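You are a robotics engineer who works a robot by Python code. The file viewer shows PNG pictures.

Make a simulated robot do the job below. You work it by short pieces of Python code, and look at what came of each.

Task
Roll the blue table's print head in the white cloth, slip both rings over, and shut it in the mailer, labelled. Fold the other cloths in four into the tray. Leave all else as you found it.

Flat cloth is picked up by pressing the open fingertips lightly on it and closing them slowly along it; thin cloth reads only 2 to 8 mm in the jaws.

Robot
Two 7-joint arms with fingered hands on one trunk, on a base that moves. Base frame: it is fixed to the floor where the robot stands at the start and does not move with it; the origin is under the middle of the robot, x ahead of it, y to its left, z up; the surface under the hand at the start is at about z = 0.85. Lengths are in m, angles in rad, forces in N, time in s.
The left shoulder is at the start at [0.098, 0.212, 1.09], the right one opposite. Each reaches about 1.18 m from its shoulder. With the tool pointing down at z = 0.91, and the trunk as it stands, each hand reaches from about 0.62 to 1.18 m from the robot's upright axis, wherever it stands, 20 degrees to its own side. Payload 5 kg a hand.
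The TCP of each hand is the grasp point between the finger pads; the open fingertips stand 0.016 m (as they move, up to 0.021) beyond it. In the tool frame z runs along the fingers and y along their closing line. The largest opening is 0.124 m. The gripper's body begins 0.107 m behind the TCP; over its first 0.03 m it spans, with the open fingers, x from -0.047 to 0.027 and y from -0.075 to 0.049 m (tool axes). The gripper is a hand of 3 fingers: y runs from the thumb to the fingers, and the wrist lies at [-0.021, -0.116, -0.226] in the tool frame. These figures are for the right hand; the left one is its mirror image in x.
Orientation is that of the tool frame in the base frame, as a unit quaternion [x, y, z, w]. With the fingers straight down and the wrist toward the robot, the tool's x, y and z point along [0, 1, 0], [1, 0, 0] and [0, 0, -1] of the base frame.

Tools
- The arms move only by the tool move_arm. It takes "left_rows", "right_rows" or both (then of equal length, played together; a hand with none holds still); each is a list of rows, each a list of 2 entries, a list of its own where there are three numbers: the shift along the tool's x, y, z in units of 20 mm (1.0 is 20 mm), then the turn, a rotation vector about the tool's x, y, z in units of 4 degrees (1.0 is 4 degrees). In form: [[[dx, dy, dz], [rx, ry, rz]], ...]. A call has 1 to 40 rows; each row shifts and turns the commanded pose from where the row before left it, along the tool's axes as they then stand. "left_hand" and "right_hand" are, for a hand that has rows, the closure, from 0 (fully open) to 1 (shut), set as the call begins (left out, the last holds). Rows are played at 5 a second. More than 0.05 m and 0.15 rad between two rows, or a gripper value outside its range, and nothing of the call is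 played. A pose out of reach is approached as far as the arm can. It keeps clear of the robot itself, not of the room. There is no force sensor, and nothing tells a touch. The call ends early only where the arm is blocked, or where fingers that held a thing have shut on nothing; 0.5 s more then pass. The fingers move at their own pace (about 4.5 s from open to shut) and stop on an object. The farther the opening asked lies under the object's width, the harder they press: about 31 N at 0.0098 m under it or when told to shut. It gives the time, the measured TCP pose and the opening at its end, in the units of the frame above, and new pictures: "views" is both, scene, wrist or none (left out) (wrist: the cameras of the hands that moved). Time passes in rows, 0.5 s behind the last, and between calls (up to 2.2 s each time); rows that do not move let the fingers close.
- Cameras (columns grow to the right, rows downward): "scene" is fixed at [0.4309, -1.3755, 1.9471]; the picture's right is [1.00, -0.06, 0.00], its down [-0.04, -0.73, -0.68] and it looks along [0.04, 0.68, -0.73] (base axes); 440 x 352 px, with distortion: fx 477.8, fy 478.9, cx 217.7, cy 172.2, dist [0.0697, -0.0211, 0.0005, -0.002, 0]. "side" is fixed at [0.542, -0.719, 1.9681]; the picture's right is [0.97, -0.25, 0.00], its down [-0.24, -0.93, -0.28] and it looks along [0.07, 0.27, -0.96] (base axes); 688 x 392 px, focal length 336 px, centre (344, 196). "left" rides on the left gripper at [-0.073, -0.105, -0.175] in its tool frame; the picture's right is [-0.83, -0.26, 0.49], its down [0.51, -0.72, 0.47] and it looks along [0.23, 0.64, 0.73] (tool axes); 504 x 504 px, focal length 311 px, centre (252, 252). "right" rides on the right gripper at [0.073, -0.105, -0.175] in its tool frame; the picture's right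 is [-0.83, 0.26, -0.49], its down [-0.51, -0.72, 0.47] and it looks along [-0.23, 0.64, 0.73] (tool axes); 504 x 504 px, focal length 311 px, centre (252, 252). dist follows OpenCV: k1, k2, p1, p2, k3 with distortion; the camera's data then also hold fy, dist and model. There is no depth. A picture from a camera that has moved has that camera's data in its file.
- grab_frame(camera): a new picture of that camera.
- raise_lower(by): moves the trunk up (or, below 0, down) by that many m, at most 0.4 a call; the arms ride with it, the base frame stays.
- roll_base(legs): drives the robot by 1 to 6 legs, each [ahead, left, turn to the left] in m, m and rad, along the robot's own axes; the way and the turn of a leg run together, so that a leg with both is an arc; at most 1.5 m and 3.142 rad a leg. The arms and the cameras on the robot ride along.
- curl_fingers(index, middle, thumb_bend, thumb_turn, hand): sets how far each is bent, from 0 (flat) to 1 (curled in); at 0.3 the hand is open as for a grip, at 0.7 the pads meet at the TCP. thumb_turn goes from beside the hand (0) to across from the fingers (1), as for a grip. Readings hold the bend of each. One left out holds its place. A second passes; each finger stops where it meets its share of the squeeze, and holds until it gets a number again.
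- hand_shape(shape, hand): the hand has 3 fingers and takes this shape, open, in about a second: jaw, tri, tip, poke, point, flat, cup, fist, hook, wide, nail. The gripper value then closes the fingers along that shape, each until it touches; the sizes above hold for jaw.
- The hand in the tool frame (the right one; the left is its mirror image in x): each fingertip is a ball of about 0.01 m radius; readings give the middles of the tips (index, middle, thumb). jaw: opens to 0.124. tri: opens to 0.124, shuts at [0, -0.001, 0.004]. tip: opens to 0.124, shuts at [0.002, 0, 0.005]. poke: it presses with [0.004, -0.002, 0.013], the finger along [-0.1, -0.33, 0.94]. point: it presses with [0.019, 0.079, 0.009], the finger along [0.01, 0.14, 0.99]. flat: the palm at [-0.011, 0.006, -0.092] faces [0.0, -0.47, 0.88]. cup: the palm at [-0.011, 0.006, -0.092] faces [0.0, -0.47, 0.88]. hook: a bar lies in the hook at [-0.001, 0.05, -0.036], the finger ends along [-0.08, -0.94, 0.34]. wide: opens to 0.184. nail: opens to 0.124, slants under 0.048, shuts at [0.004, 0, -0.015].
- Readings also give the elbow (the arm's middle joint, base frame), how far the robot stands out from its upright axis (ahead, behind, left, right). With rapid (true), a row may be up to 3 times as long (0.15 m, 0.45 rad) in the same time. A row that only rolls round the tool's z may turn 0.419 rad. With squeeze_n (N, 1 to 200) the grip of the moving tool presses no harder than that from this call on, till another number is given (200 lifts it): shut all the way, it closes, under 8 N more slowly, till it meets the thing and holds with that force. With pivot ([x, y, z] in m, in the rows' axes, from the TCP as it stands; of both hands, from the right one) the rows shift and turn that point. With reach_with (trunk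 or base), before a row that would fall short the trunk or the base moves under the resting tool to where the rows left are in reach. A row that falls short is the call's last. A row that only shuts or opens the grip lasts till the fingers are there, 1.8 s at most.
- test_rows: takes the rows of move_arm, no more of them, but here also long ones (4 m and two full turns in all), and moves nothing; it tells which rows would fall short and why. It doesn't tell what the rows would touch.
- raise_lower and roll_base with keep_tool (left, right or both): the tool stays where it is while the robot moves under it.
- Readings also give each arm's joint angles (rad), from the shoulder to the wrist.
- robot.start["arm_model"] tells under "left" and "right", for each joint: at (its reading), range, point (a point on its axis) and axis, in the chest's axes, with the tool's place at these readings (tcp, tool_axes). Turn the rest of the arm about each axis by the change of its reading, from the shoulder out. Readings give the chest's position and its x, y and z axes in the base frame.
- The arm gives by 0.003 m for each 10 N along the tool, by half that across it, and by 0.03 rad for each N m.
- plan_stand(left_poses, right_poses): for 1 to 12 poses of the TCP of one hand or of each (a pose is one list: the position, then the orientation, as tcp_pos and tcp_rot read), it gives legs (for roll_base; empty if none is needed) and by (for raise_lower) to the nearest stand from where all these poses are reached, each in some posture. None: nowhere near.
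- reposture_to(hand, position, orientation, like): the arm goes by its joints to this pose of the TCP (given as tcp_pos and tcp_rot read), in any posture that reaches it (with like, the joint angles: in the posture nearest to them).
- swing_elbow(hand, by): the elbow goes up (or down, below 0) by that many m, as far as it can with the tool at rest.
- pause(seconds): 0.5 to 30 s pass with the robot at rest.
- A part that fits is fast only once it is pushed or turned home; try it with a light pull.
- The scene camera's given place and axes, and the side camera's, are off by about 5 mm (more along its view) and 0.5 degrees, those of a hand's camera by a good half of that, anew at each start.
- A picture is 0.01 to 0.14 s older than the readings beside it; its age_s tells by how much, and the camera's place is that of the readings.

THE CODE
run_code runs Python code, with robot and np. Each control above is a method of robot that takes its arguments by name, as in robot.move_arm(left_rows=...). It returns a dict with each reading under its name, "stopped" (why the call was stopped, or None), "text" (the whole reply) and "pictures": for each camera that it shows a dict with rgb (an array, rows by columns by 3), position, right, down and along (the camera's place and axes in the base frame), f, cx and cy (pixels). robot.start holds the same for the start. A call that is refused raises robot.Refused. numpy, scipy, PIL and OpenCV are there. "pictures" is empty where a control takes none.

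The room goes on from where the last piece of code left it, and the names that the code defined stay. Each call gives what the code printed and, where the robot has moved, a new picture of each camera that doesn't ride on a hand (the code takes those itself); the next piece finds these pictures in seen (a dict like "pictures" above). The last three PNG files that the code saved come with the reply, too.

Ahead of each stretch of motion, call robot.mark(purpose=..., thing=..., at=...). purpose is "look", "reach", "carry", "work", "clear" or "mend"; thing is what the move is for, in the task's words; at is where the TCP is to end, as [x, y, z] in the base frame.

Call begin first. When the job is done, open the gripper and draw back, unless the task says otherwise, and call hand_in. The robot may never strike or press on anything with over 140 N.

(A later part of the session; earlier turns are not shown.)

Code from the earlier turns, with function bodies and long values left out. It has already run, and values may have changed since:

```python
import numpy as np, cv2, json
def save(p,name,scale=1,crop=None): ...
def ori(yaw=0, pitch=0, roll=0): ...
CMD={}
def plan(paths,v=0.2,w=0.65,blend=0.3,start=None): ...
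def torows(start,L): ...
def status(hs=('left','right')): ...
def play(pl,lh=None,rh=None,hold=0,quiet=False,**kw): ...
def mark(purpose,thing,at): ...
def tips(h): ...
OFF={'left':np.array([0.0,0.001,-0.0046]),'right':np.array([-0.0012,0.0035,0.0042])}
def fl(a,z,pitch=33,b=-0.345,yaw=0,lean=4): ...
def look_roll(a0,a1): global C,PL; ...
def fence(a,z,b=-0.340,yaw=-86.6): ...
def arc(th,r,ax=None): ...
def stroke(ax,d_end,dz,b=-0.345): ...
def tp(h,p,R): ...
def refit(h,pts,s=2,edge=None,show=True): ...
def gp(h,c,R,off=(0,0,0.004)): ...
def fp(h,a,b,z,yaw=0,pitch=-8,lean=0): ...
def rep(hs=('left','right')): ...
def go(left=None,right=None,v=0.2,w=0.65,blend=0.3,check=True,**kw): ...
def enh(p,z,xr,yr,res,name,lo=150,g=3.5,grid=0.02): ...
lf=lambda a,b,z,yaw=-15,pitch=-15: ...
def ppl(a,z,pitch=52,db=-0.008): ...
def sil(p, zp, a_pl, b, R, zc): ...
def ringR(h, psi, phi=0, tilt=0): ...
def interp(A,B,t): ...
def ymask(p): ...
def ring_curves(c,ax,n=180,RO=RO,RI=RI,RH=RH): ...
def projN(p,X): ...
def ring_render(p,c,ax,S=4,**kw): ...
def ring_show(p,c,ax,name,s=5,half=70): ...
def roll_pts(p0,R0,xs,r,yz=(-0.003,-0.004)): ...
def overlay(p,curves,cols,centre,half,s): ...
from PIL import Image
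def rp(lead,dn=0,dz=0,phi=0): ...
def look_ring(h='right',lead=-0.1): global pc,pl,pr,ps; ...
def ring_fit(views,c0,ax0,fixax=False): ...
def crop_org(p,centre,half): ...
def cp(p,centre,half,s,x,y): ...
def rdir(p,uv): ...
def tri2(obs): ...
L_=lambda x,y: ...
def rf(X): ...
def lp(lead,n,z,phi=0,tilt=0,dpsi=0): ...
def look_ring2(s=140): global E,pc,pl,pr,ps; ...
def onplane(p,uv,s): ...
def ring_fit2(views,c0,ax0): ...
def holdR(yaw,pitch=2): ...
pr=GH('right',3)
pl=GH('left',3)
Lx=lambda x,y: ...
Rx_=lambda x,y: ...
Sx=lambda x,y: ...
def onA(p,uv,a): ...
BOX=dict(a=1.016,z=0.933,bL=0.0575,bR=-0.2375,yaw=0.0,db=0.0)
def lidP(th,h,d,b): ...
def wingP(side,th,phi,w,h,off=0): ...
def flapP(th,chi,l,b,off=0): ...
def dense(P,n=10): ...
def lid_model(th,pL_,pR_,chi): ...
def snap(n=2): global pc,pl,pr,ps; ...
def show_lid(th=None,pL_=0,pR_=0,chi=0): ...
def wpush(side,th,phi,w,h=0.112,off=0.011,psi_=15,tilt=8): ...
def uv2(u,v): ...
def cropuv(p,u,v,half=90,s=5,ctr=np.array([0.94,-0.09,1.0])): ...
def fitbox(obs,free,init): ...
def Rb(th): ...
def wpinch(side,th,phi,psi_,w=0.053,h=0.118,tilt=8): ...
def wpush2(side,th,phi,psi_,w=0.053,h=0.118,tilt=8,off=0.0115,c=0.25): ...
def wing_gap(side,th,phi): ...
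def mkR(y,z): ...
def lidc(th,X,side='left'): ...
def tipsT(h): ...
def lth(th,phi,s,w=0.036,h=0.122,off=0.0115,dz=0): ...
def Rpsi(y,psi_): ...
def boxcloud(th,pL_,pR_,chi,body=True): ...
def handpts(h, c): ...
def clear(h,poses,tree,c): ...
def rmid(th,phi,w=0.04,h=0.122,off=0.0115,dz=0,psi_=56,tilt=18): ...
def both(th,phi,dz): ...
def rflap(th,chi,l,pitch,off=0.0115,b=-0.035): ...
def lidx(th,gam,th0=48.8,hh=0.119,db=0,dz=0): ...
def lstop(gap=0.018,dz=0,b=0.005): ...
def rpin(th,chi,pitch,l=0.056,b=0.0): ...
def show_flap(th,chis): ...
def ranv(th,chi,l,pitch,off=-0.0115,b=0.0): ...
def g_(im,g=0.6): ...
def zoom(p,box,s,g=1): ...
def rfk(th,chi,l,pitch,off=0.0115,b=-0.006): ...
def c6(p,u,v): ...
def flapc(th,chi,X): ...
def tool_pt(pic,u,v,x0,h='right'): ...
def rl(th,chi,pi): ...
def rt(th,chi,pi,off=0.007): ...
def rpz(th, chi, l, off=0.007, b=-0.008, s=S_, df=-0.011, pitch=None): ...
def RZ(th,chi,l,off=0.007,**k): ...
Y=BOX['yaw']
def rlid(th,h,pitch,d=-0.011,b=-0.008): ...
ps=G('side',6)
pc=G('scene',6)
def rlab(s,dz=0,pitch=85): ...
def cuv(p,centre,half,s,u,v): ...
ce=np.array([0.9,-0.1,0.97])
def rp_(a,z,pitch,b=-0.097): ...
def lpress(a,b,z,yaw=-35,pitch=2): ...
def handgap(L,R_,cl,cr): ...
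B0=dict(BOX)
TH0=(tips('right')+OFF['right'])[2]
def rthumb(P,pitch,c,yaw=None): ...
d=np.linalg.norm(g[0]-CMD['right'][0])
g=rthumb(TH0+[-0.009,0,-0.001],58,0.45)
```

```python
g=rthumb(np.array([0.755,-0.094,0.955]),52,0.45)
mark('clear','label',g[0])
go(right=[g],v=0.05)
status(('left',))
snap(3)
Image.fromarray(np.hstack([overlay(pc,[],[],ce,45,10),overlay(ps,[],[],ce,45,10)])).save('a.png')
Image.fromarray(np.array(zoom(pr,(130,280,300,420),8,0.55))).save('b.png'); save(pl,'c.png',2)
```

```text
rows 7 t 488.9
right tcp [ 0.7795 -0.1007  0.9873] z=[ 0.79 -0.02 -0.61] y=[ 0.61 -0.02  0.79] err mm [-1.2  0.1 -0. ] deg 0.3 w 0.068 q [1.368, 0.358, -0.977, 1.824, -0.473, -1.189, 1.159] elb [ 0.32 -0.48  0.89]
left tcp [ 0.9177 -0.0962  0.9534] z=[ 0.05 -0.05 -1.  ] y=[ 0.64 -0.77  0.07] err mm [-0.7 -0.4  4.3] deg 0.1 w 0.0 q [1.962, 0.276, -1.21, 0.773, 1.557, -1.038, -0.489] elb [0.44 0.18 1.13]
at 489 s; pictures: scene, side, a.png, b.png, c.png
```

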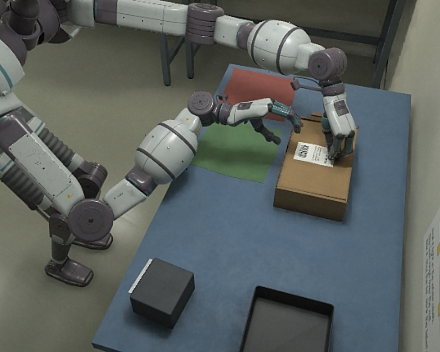

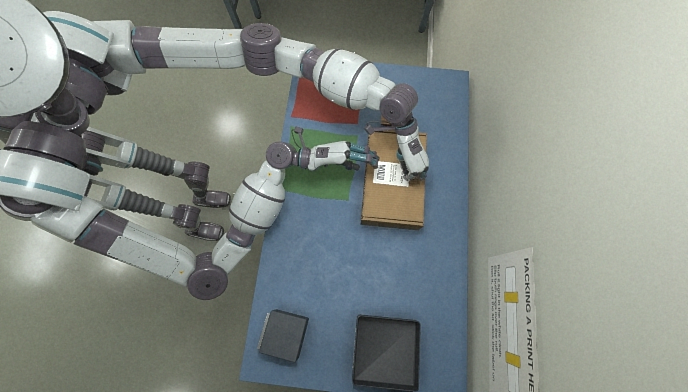

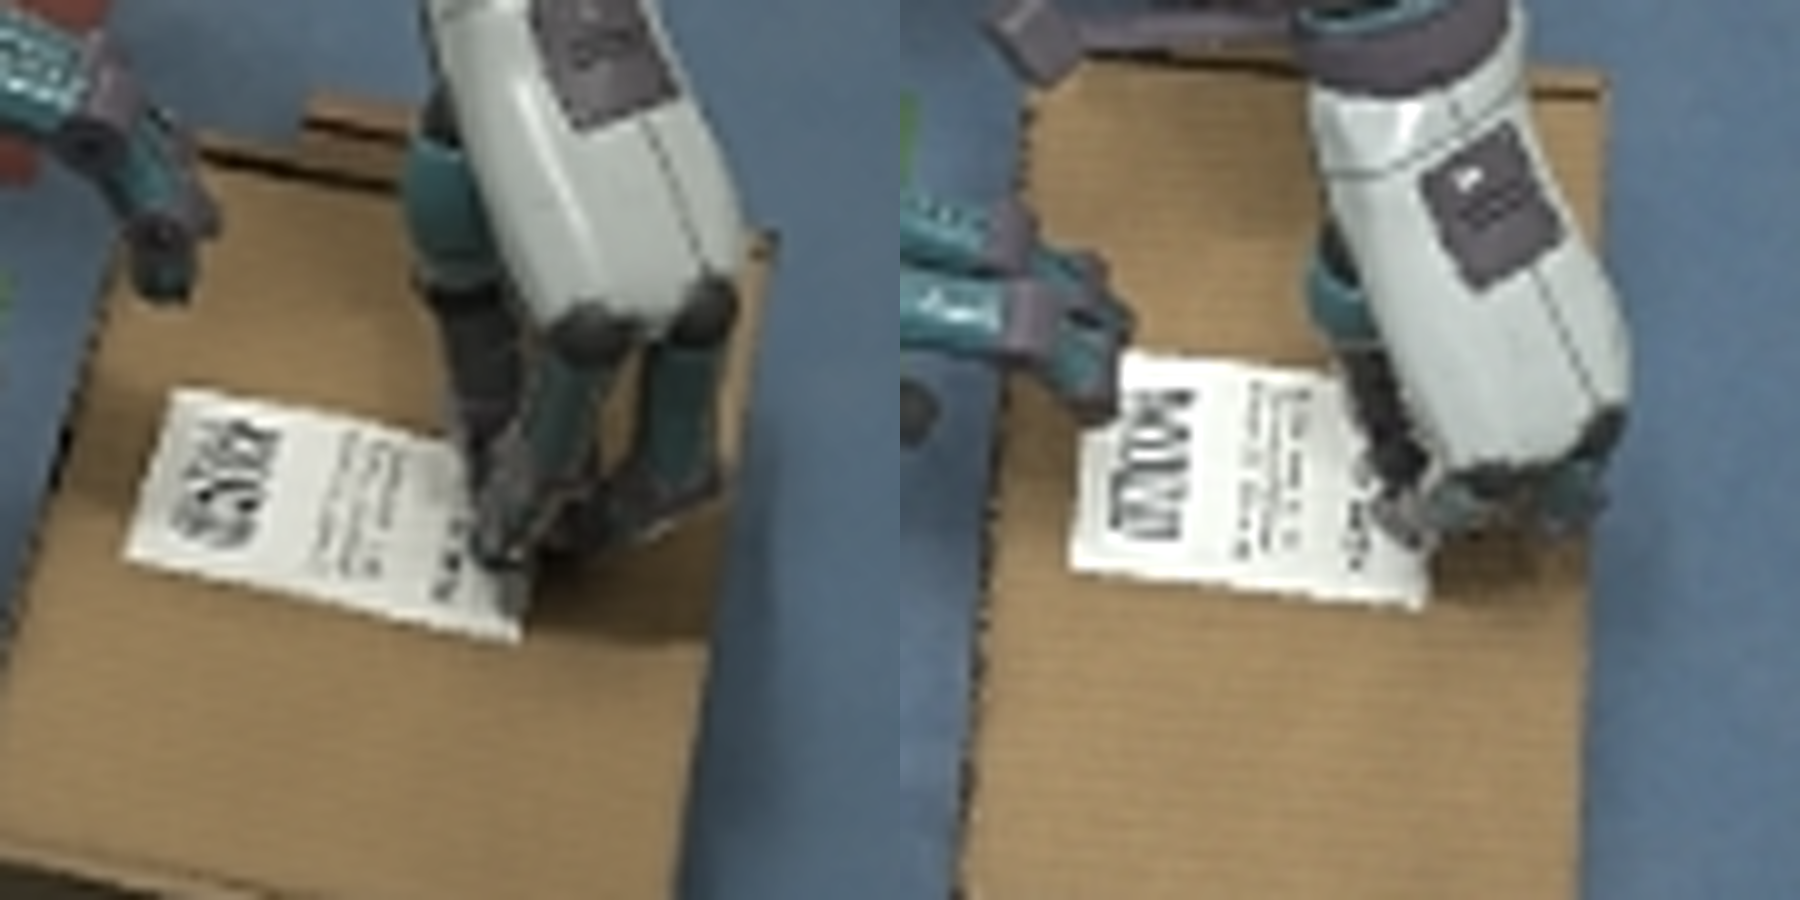

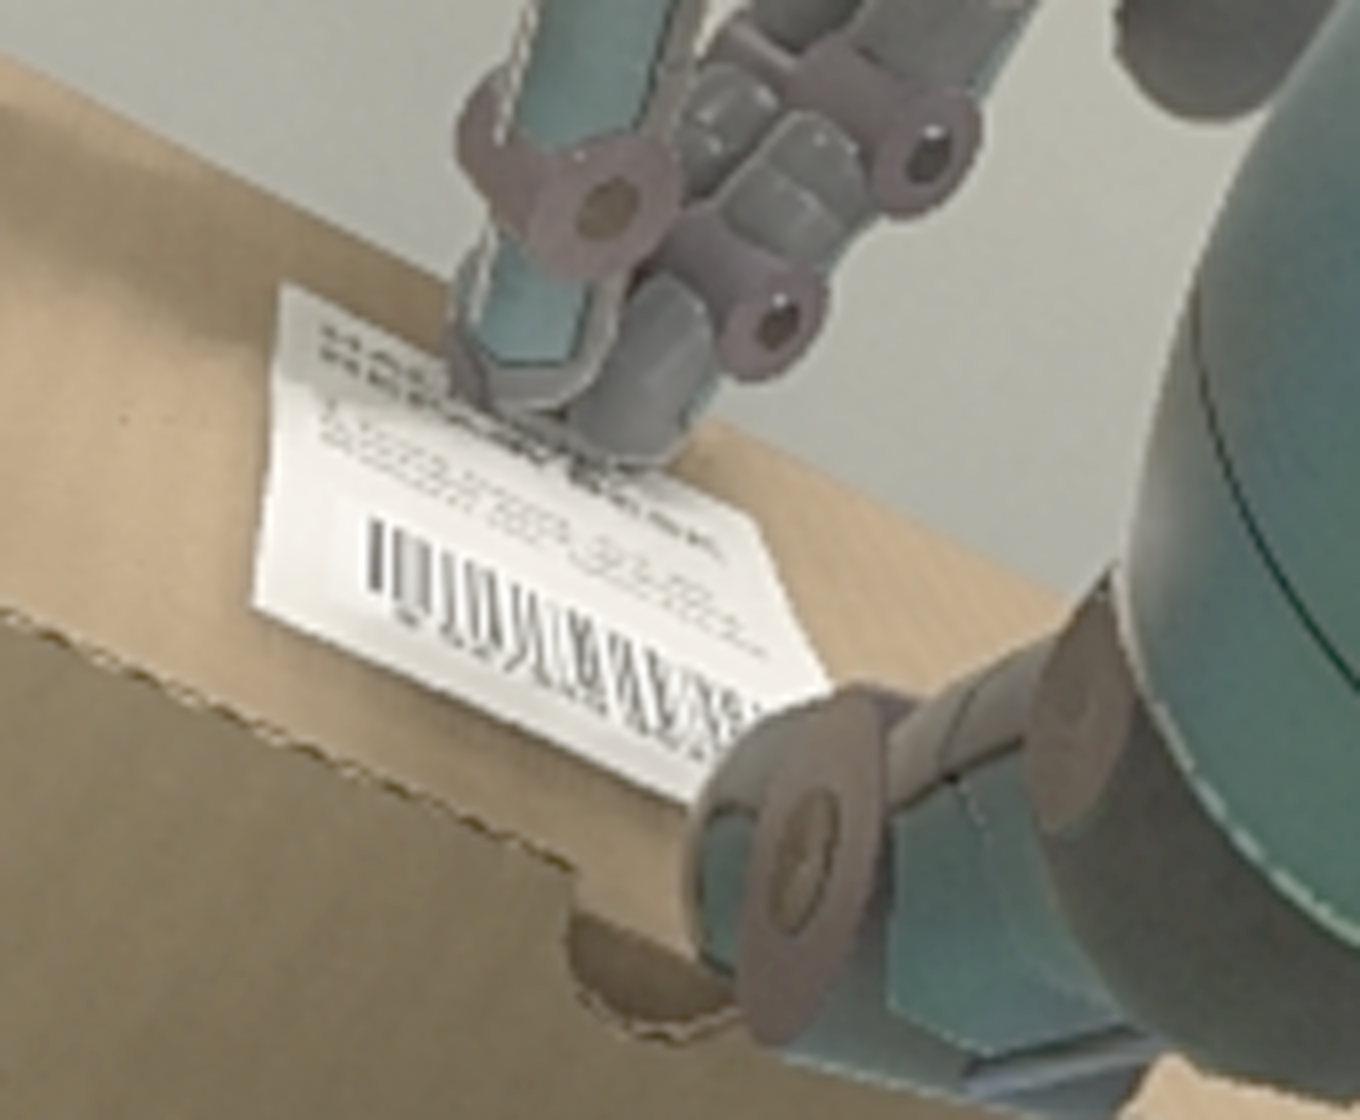

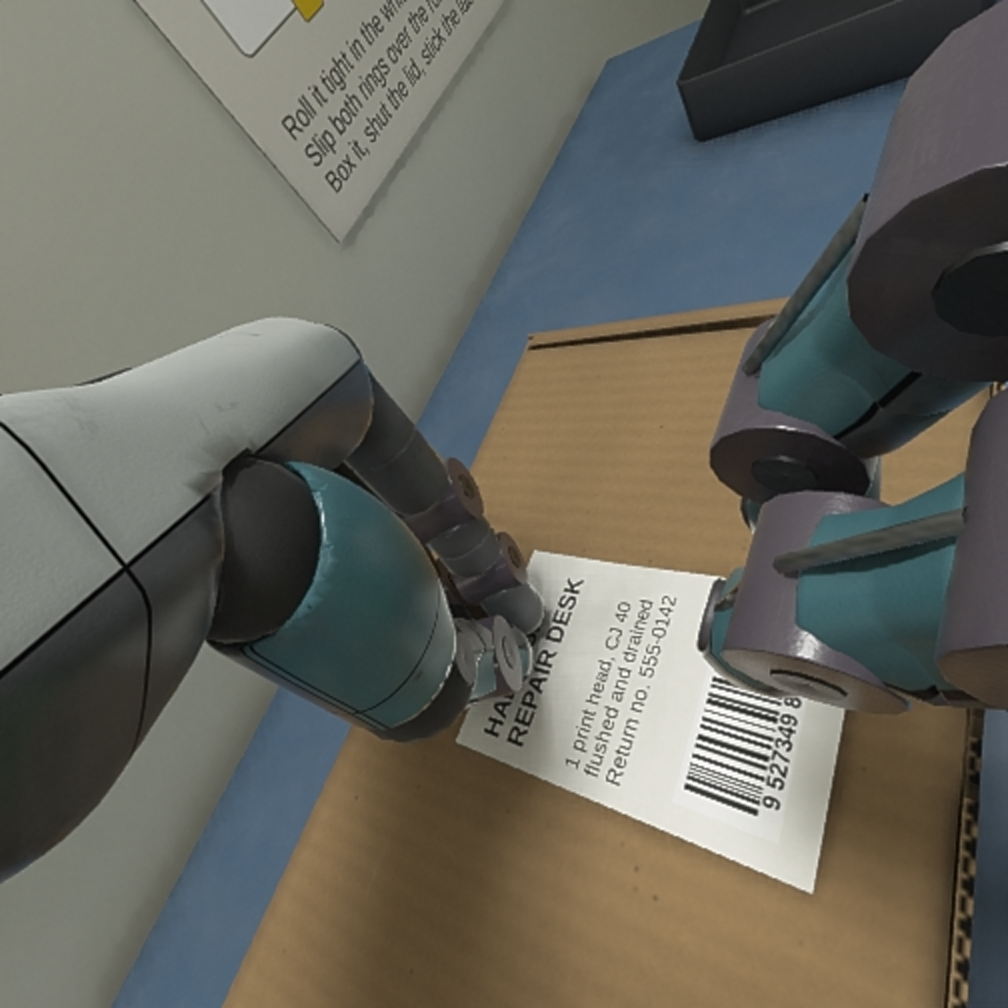

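```python
BOX['a']=B0['a']-0.028
def rpush(a,z=0.897,pitch=42): return gp('right',[a,-0.098,z],ori(Y,pitch,0),(-0.004,0.012,0.005))
Lw=[];vv=[]
for a,z in[(0.884,0.939),(0.854,0.9385),(0.825,0.938)]:
    Lw+=[lpress(a+0.022,-0.0945,0.954,-50,4),lpress(a,-0.0945,0.953,-50,4),lpress(a,-0.0945,z,-50,4),lpress(a,-0.0945,z-0.0003,-50,4)]; vv+=[0.04,0.06,0.035,0.0006]
Lw[0]=lpress(0.916,-0.0945,0.954,-50,4)
PL=plan({'left':Lw},vv,0.5,0.2)['left']
PR=plan({'right':[(np.array([0.75,-0.101,0.95]),ori(Y,47,0)),rpush(0.752)]},0.06,0.5,0.3)['right']
PR=PR+[PR[-1]]*(len(PL)-len(PR))
print(len(PL),[handgap(a,b,1,0.6)[0] for a,b in zip(PL,PR)])
print(robot.test_rows(left_rows=torows(CMD['left'],PL),right_rows=torows(CMD['right'],PR))['text'][:80])
assert min(handgap(a,b,1,0.6)[0] for a,b in zip(PL,PR))>12
mark('work','label',Lw[-1][0])
play({'left':PL,'right':PR},rh=0.96)
snap(3)
Image.fromarray(np.hstack([overlay(pc,[],[],ce,45,10),overlay(ps,[],[],ce,45,10)])).save('a.png')
save(pr,'b.png',2); save(pl,'c.png',2)
```

```text
28 [37, 49, 58, 59, 56, 57, 61, 66, 71, 77, 80, 79, 70, 61, 57, 55, 54, 54, 54, 54, 52, 42, 34, 30, 28, 28, 28, 28]
every row is in reach
left fingertips at the last pose, as now bent (base frame)
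rows 28 t 495.0
left tcp [ 0.8209 -0.0962  0.951 ] z=[ 0.05 -0.05 -1.  ] y=[ 0.64 -0.77  0.07] err mm [-0.4  0.1  3.7] deg 0.2 w 0.0 q [1.915, 0.504, -1.265, 1.274, 1.454, -1.009, -0.168] elb [0.4  0.28 1.11]
right tcp [ 0.7402 -0.0997  0.8881] z=[ 0.67 -0.02 -0.74] y=[ 0.74 -0.02  0.67] err mm [-0.7 -0.1  0.4] deg 0.4 w 0.0046 q [1.278, 0.375, -1.009, 1.847, -0.398, -1.244, 1.159] elb [ 0.29 -0.49  0.86]
at 495 s; pictures: scene, side, a.png, b.png, c.png
```

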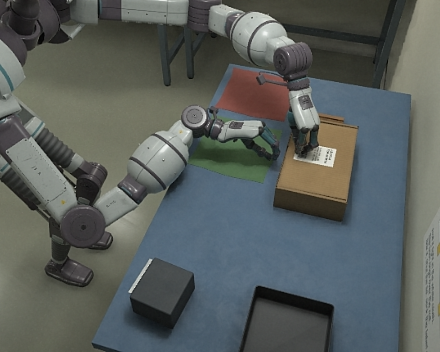

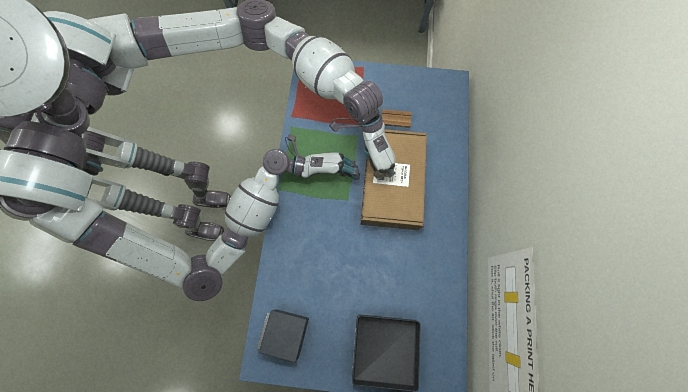

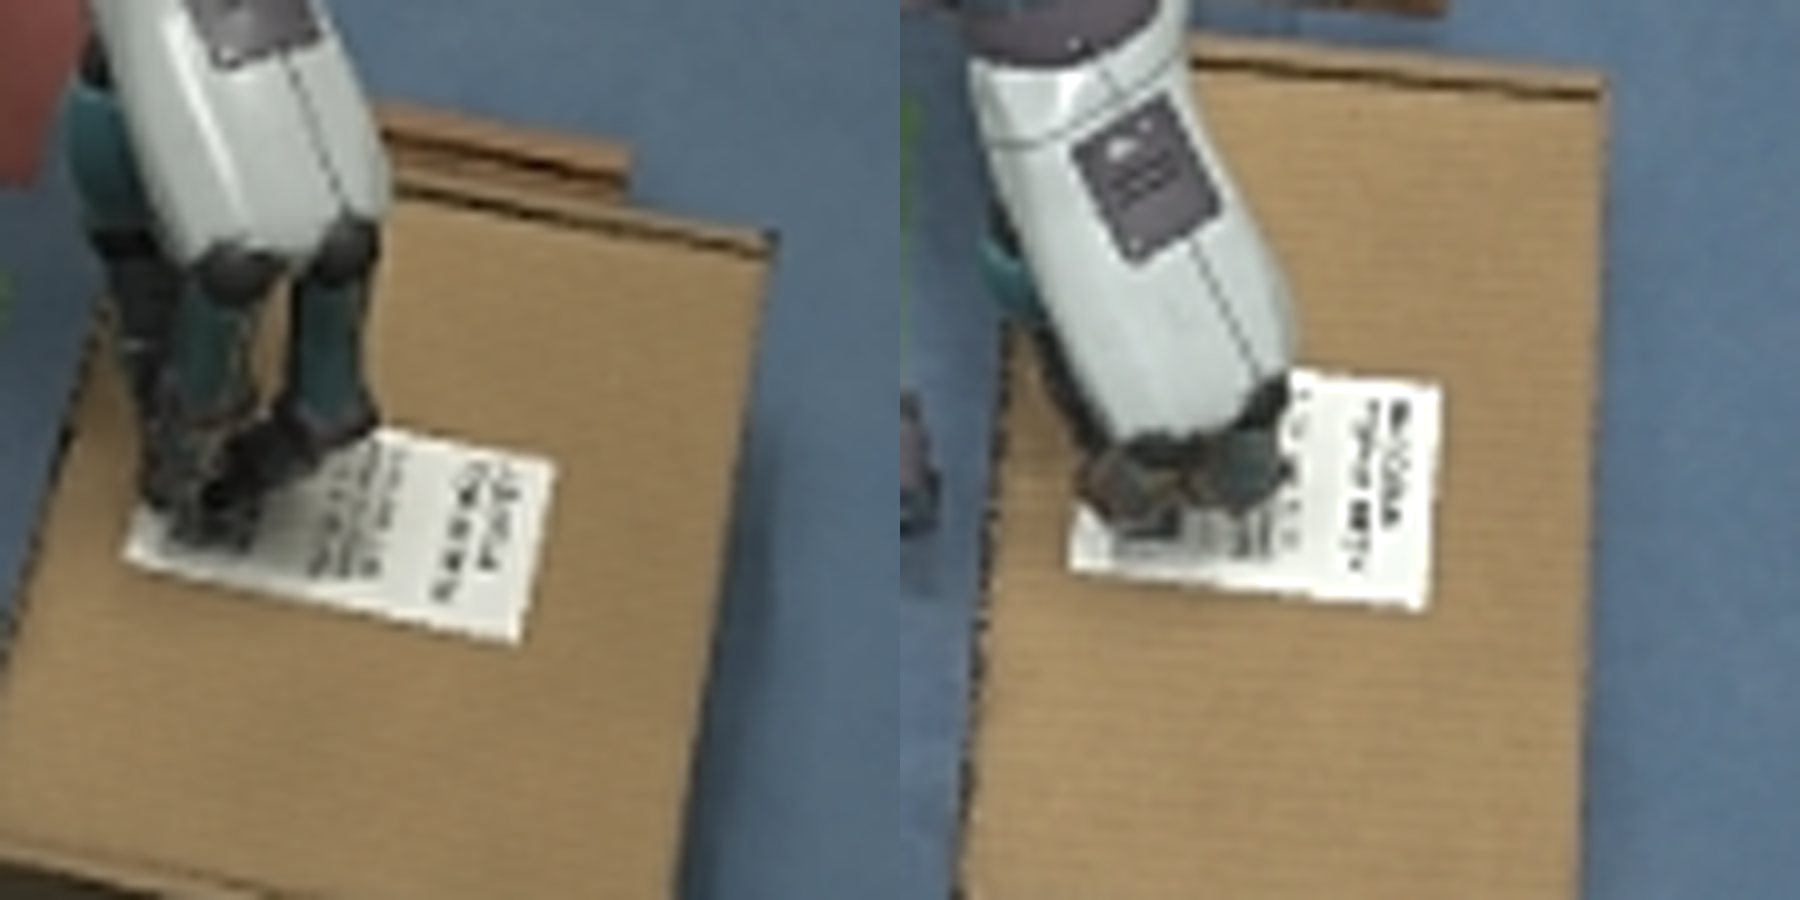

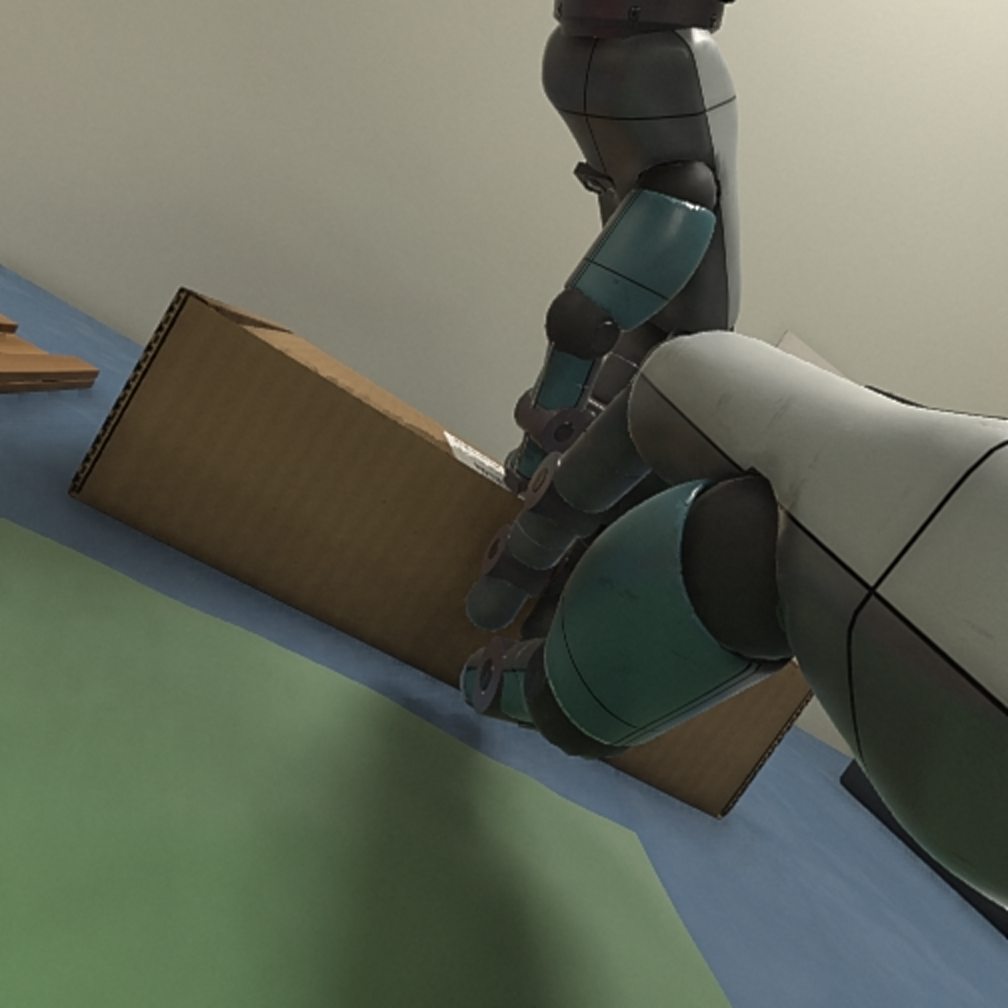

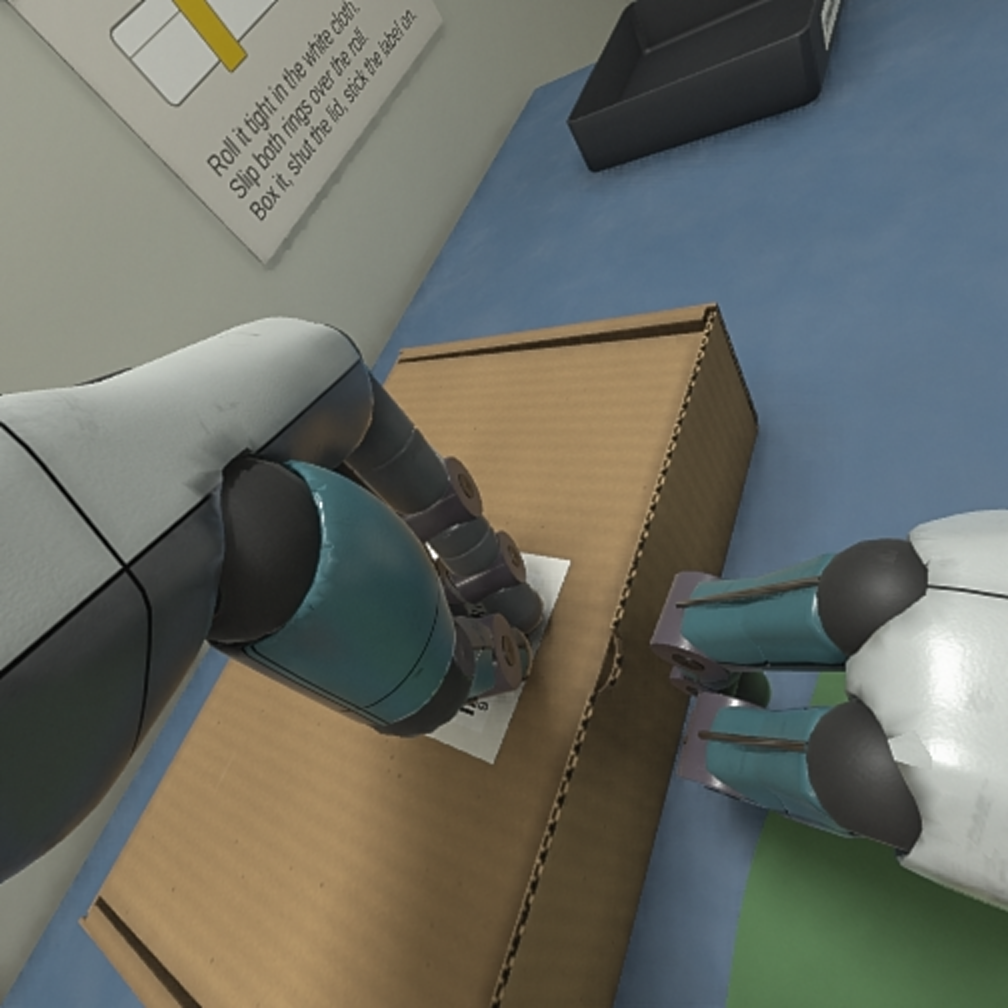

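```python
g=lpress(0.858,-0.0945,0.9385,-50,4)
mark('work','label',g[0])
go(left=[g],v=0.04)
snap(3)
Image.fromarray(np.hstack([overlay(pc,[],[],ce,45,10),overlay(ps,[],[],ce,45,10)])).save('a.png')
save(pr,'b.png',2); save(pl,'c.png',2)
```

```text
rows 6 t 496.8
left tcp [ 0.8535 -0.0971  0.9513] z=[ 0.05 -0.05 -1.  ] y=[ 0.64 -0.77  0.07] err mm [-0.9 -0.9  3.2] deg 0.1 w 0.0 q [1.932, 0.442, -1.267, 1.131, 1.499, -1.009, -0.262] elb [0.42 0.26 1.12]
at 497 s; pictures: scene, side, a.png, b.png, c.png
```

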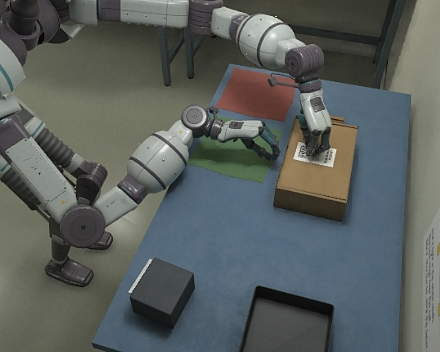

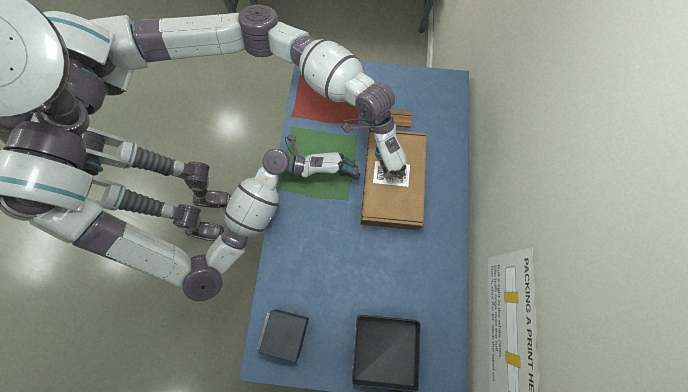

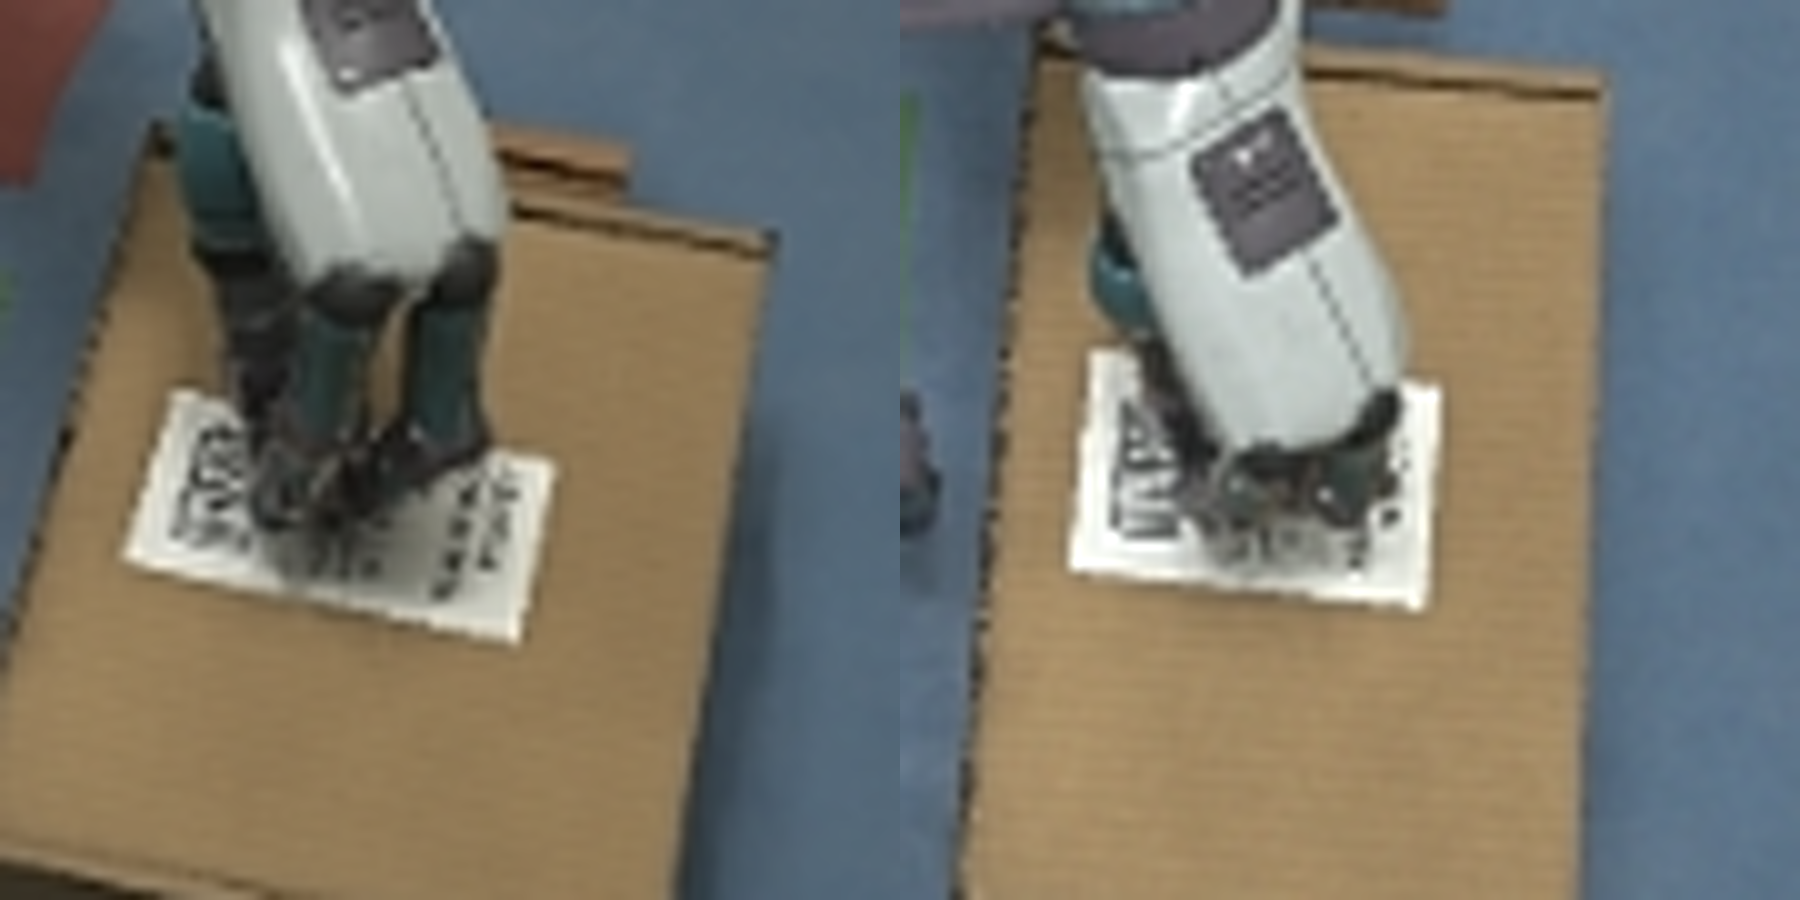

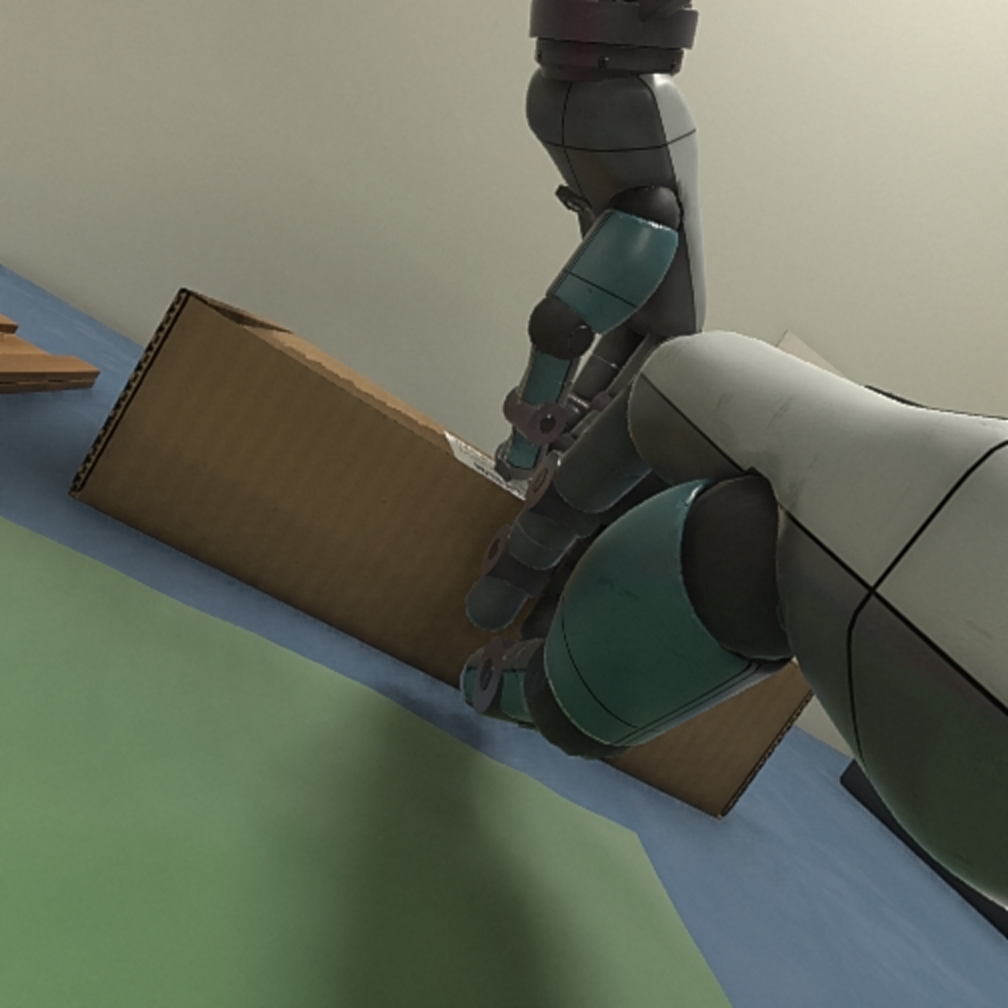

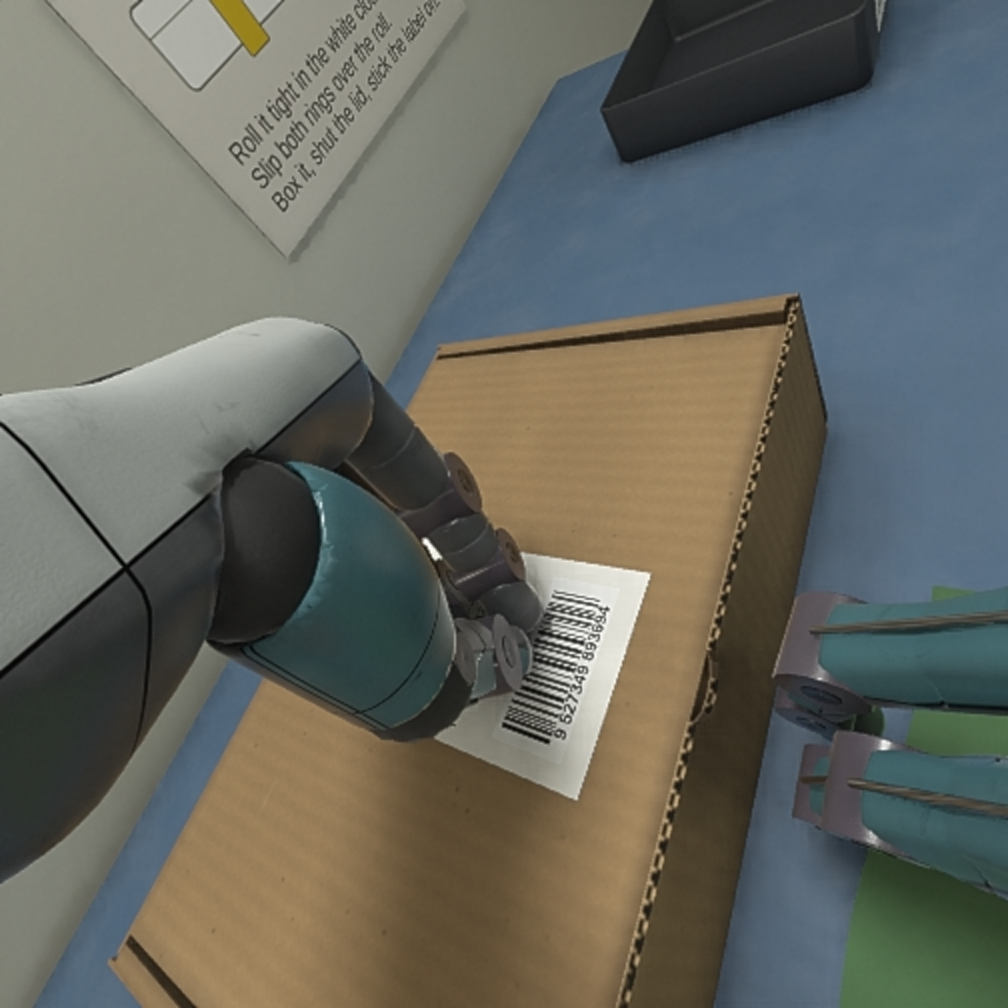

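```python
g=lpress(0.913,-0.0945,0.939,-50,4)
mark('work','label',g[0])
go(left=[g],v=0.04)
Lw=[lpress(0.915,-0.09,0.965,-50,4),lpress(0.90,-0.04,1.0,-40,10),lpress(0.87,0.02,1.03,-30,15)]
Rw=[rpush(0.765,0.897,39),rpush(0.79,0.897,36),rpush(0.809,0.897,34)]
mark('mend','mailer',Rw[-1][0])
go(left=Lw,right=Rw,v=[0.06,0.08,0.08])
snap(3)
BOX['a']=B0['a']+0.011
show_flap(90,(90,))
```

```text
rows 9 t 499.0
left tcp [ 0.9081 -0.0973  0.9525] z=[ 0.04 -0.06 -1.  ] y=[ 0.64 -0.77  0.07] err mm [-1.3 -1.   3.9] deg 0.2 w 0.0 q [1.955, 0.304, -1.218, 0.836, 1.548, -1.035, -0.45] elb [0.44 0.19 1.13]
rows 13 t 502.0
left tcp [0.8656 0.0164 1.0402] z=[ 0.23 -0.13 -0.96] y=[ 0.83 -0.49  0.26] err mm [ 0.1 -0.9  1.3] deg 0.4 w 0.0 q [1.965, 0.684, -1.239, 1.377, 1.271, -0.876, 0.173] elb [0.36 0.36 1.14]
right tcp [ 0.7961 -0.0995  0.8894] z=[ 0.56 -0.02 -0.83] y=[ 0.83 -0.03  0.56] err mm [-1.3  0.1 -0. ] deg 0.4 w 0.0048 q [1.374, 0.319, -0.965, 1.689, -0.194, -1.232, 1.066] elb [ 0.33 -0.46  0.89]
at 502 s; pictures: scene, side, a.png, b.png, c.png
```

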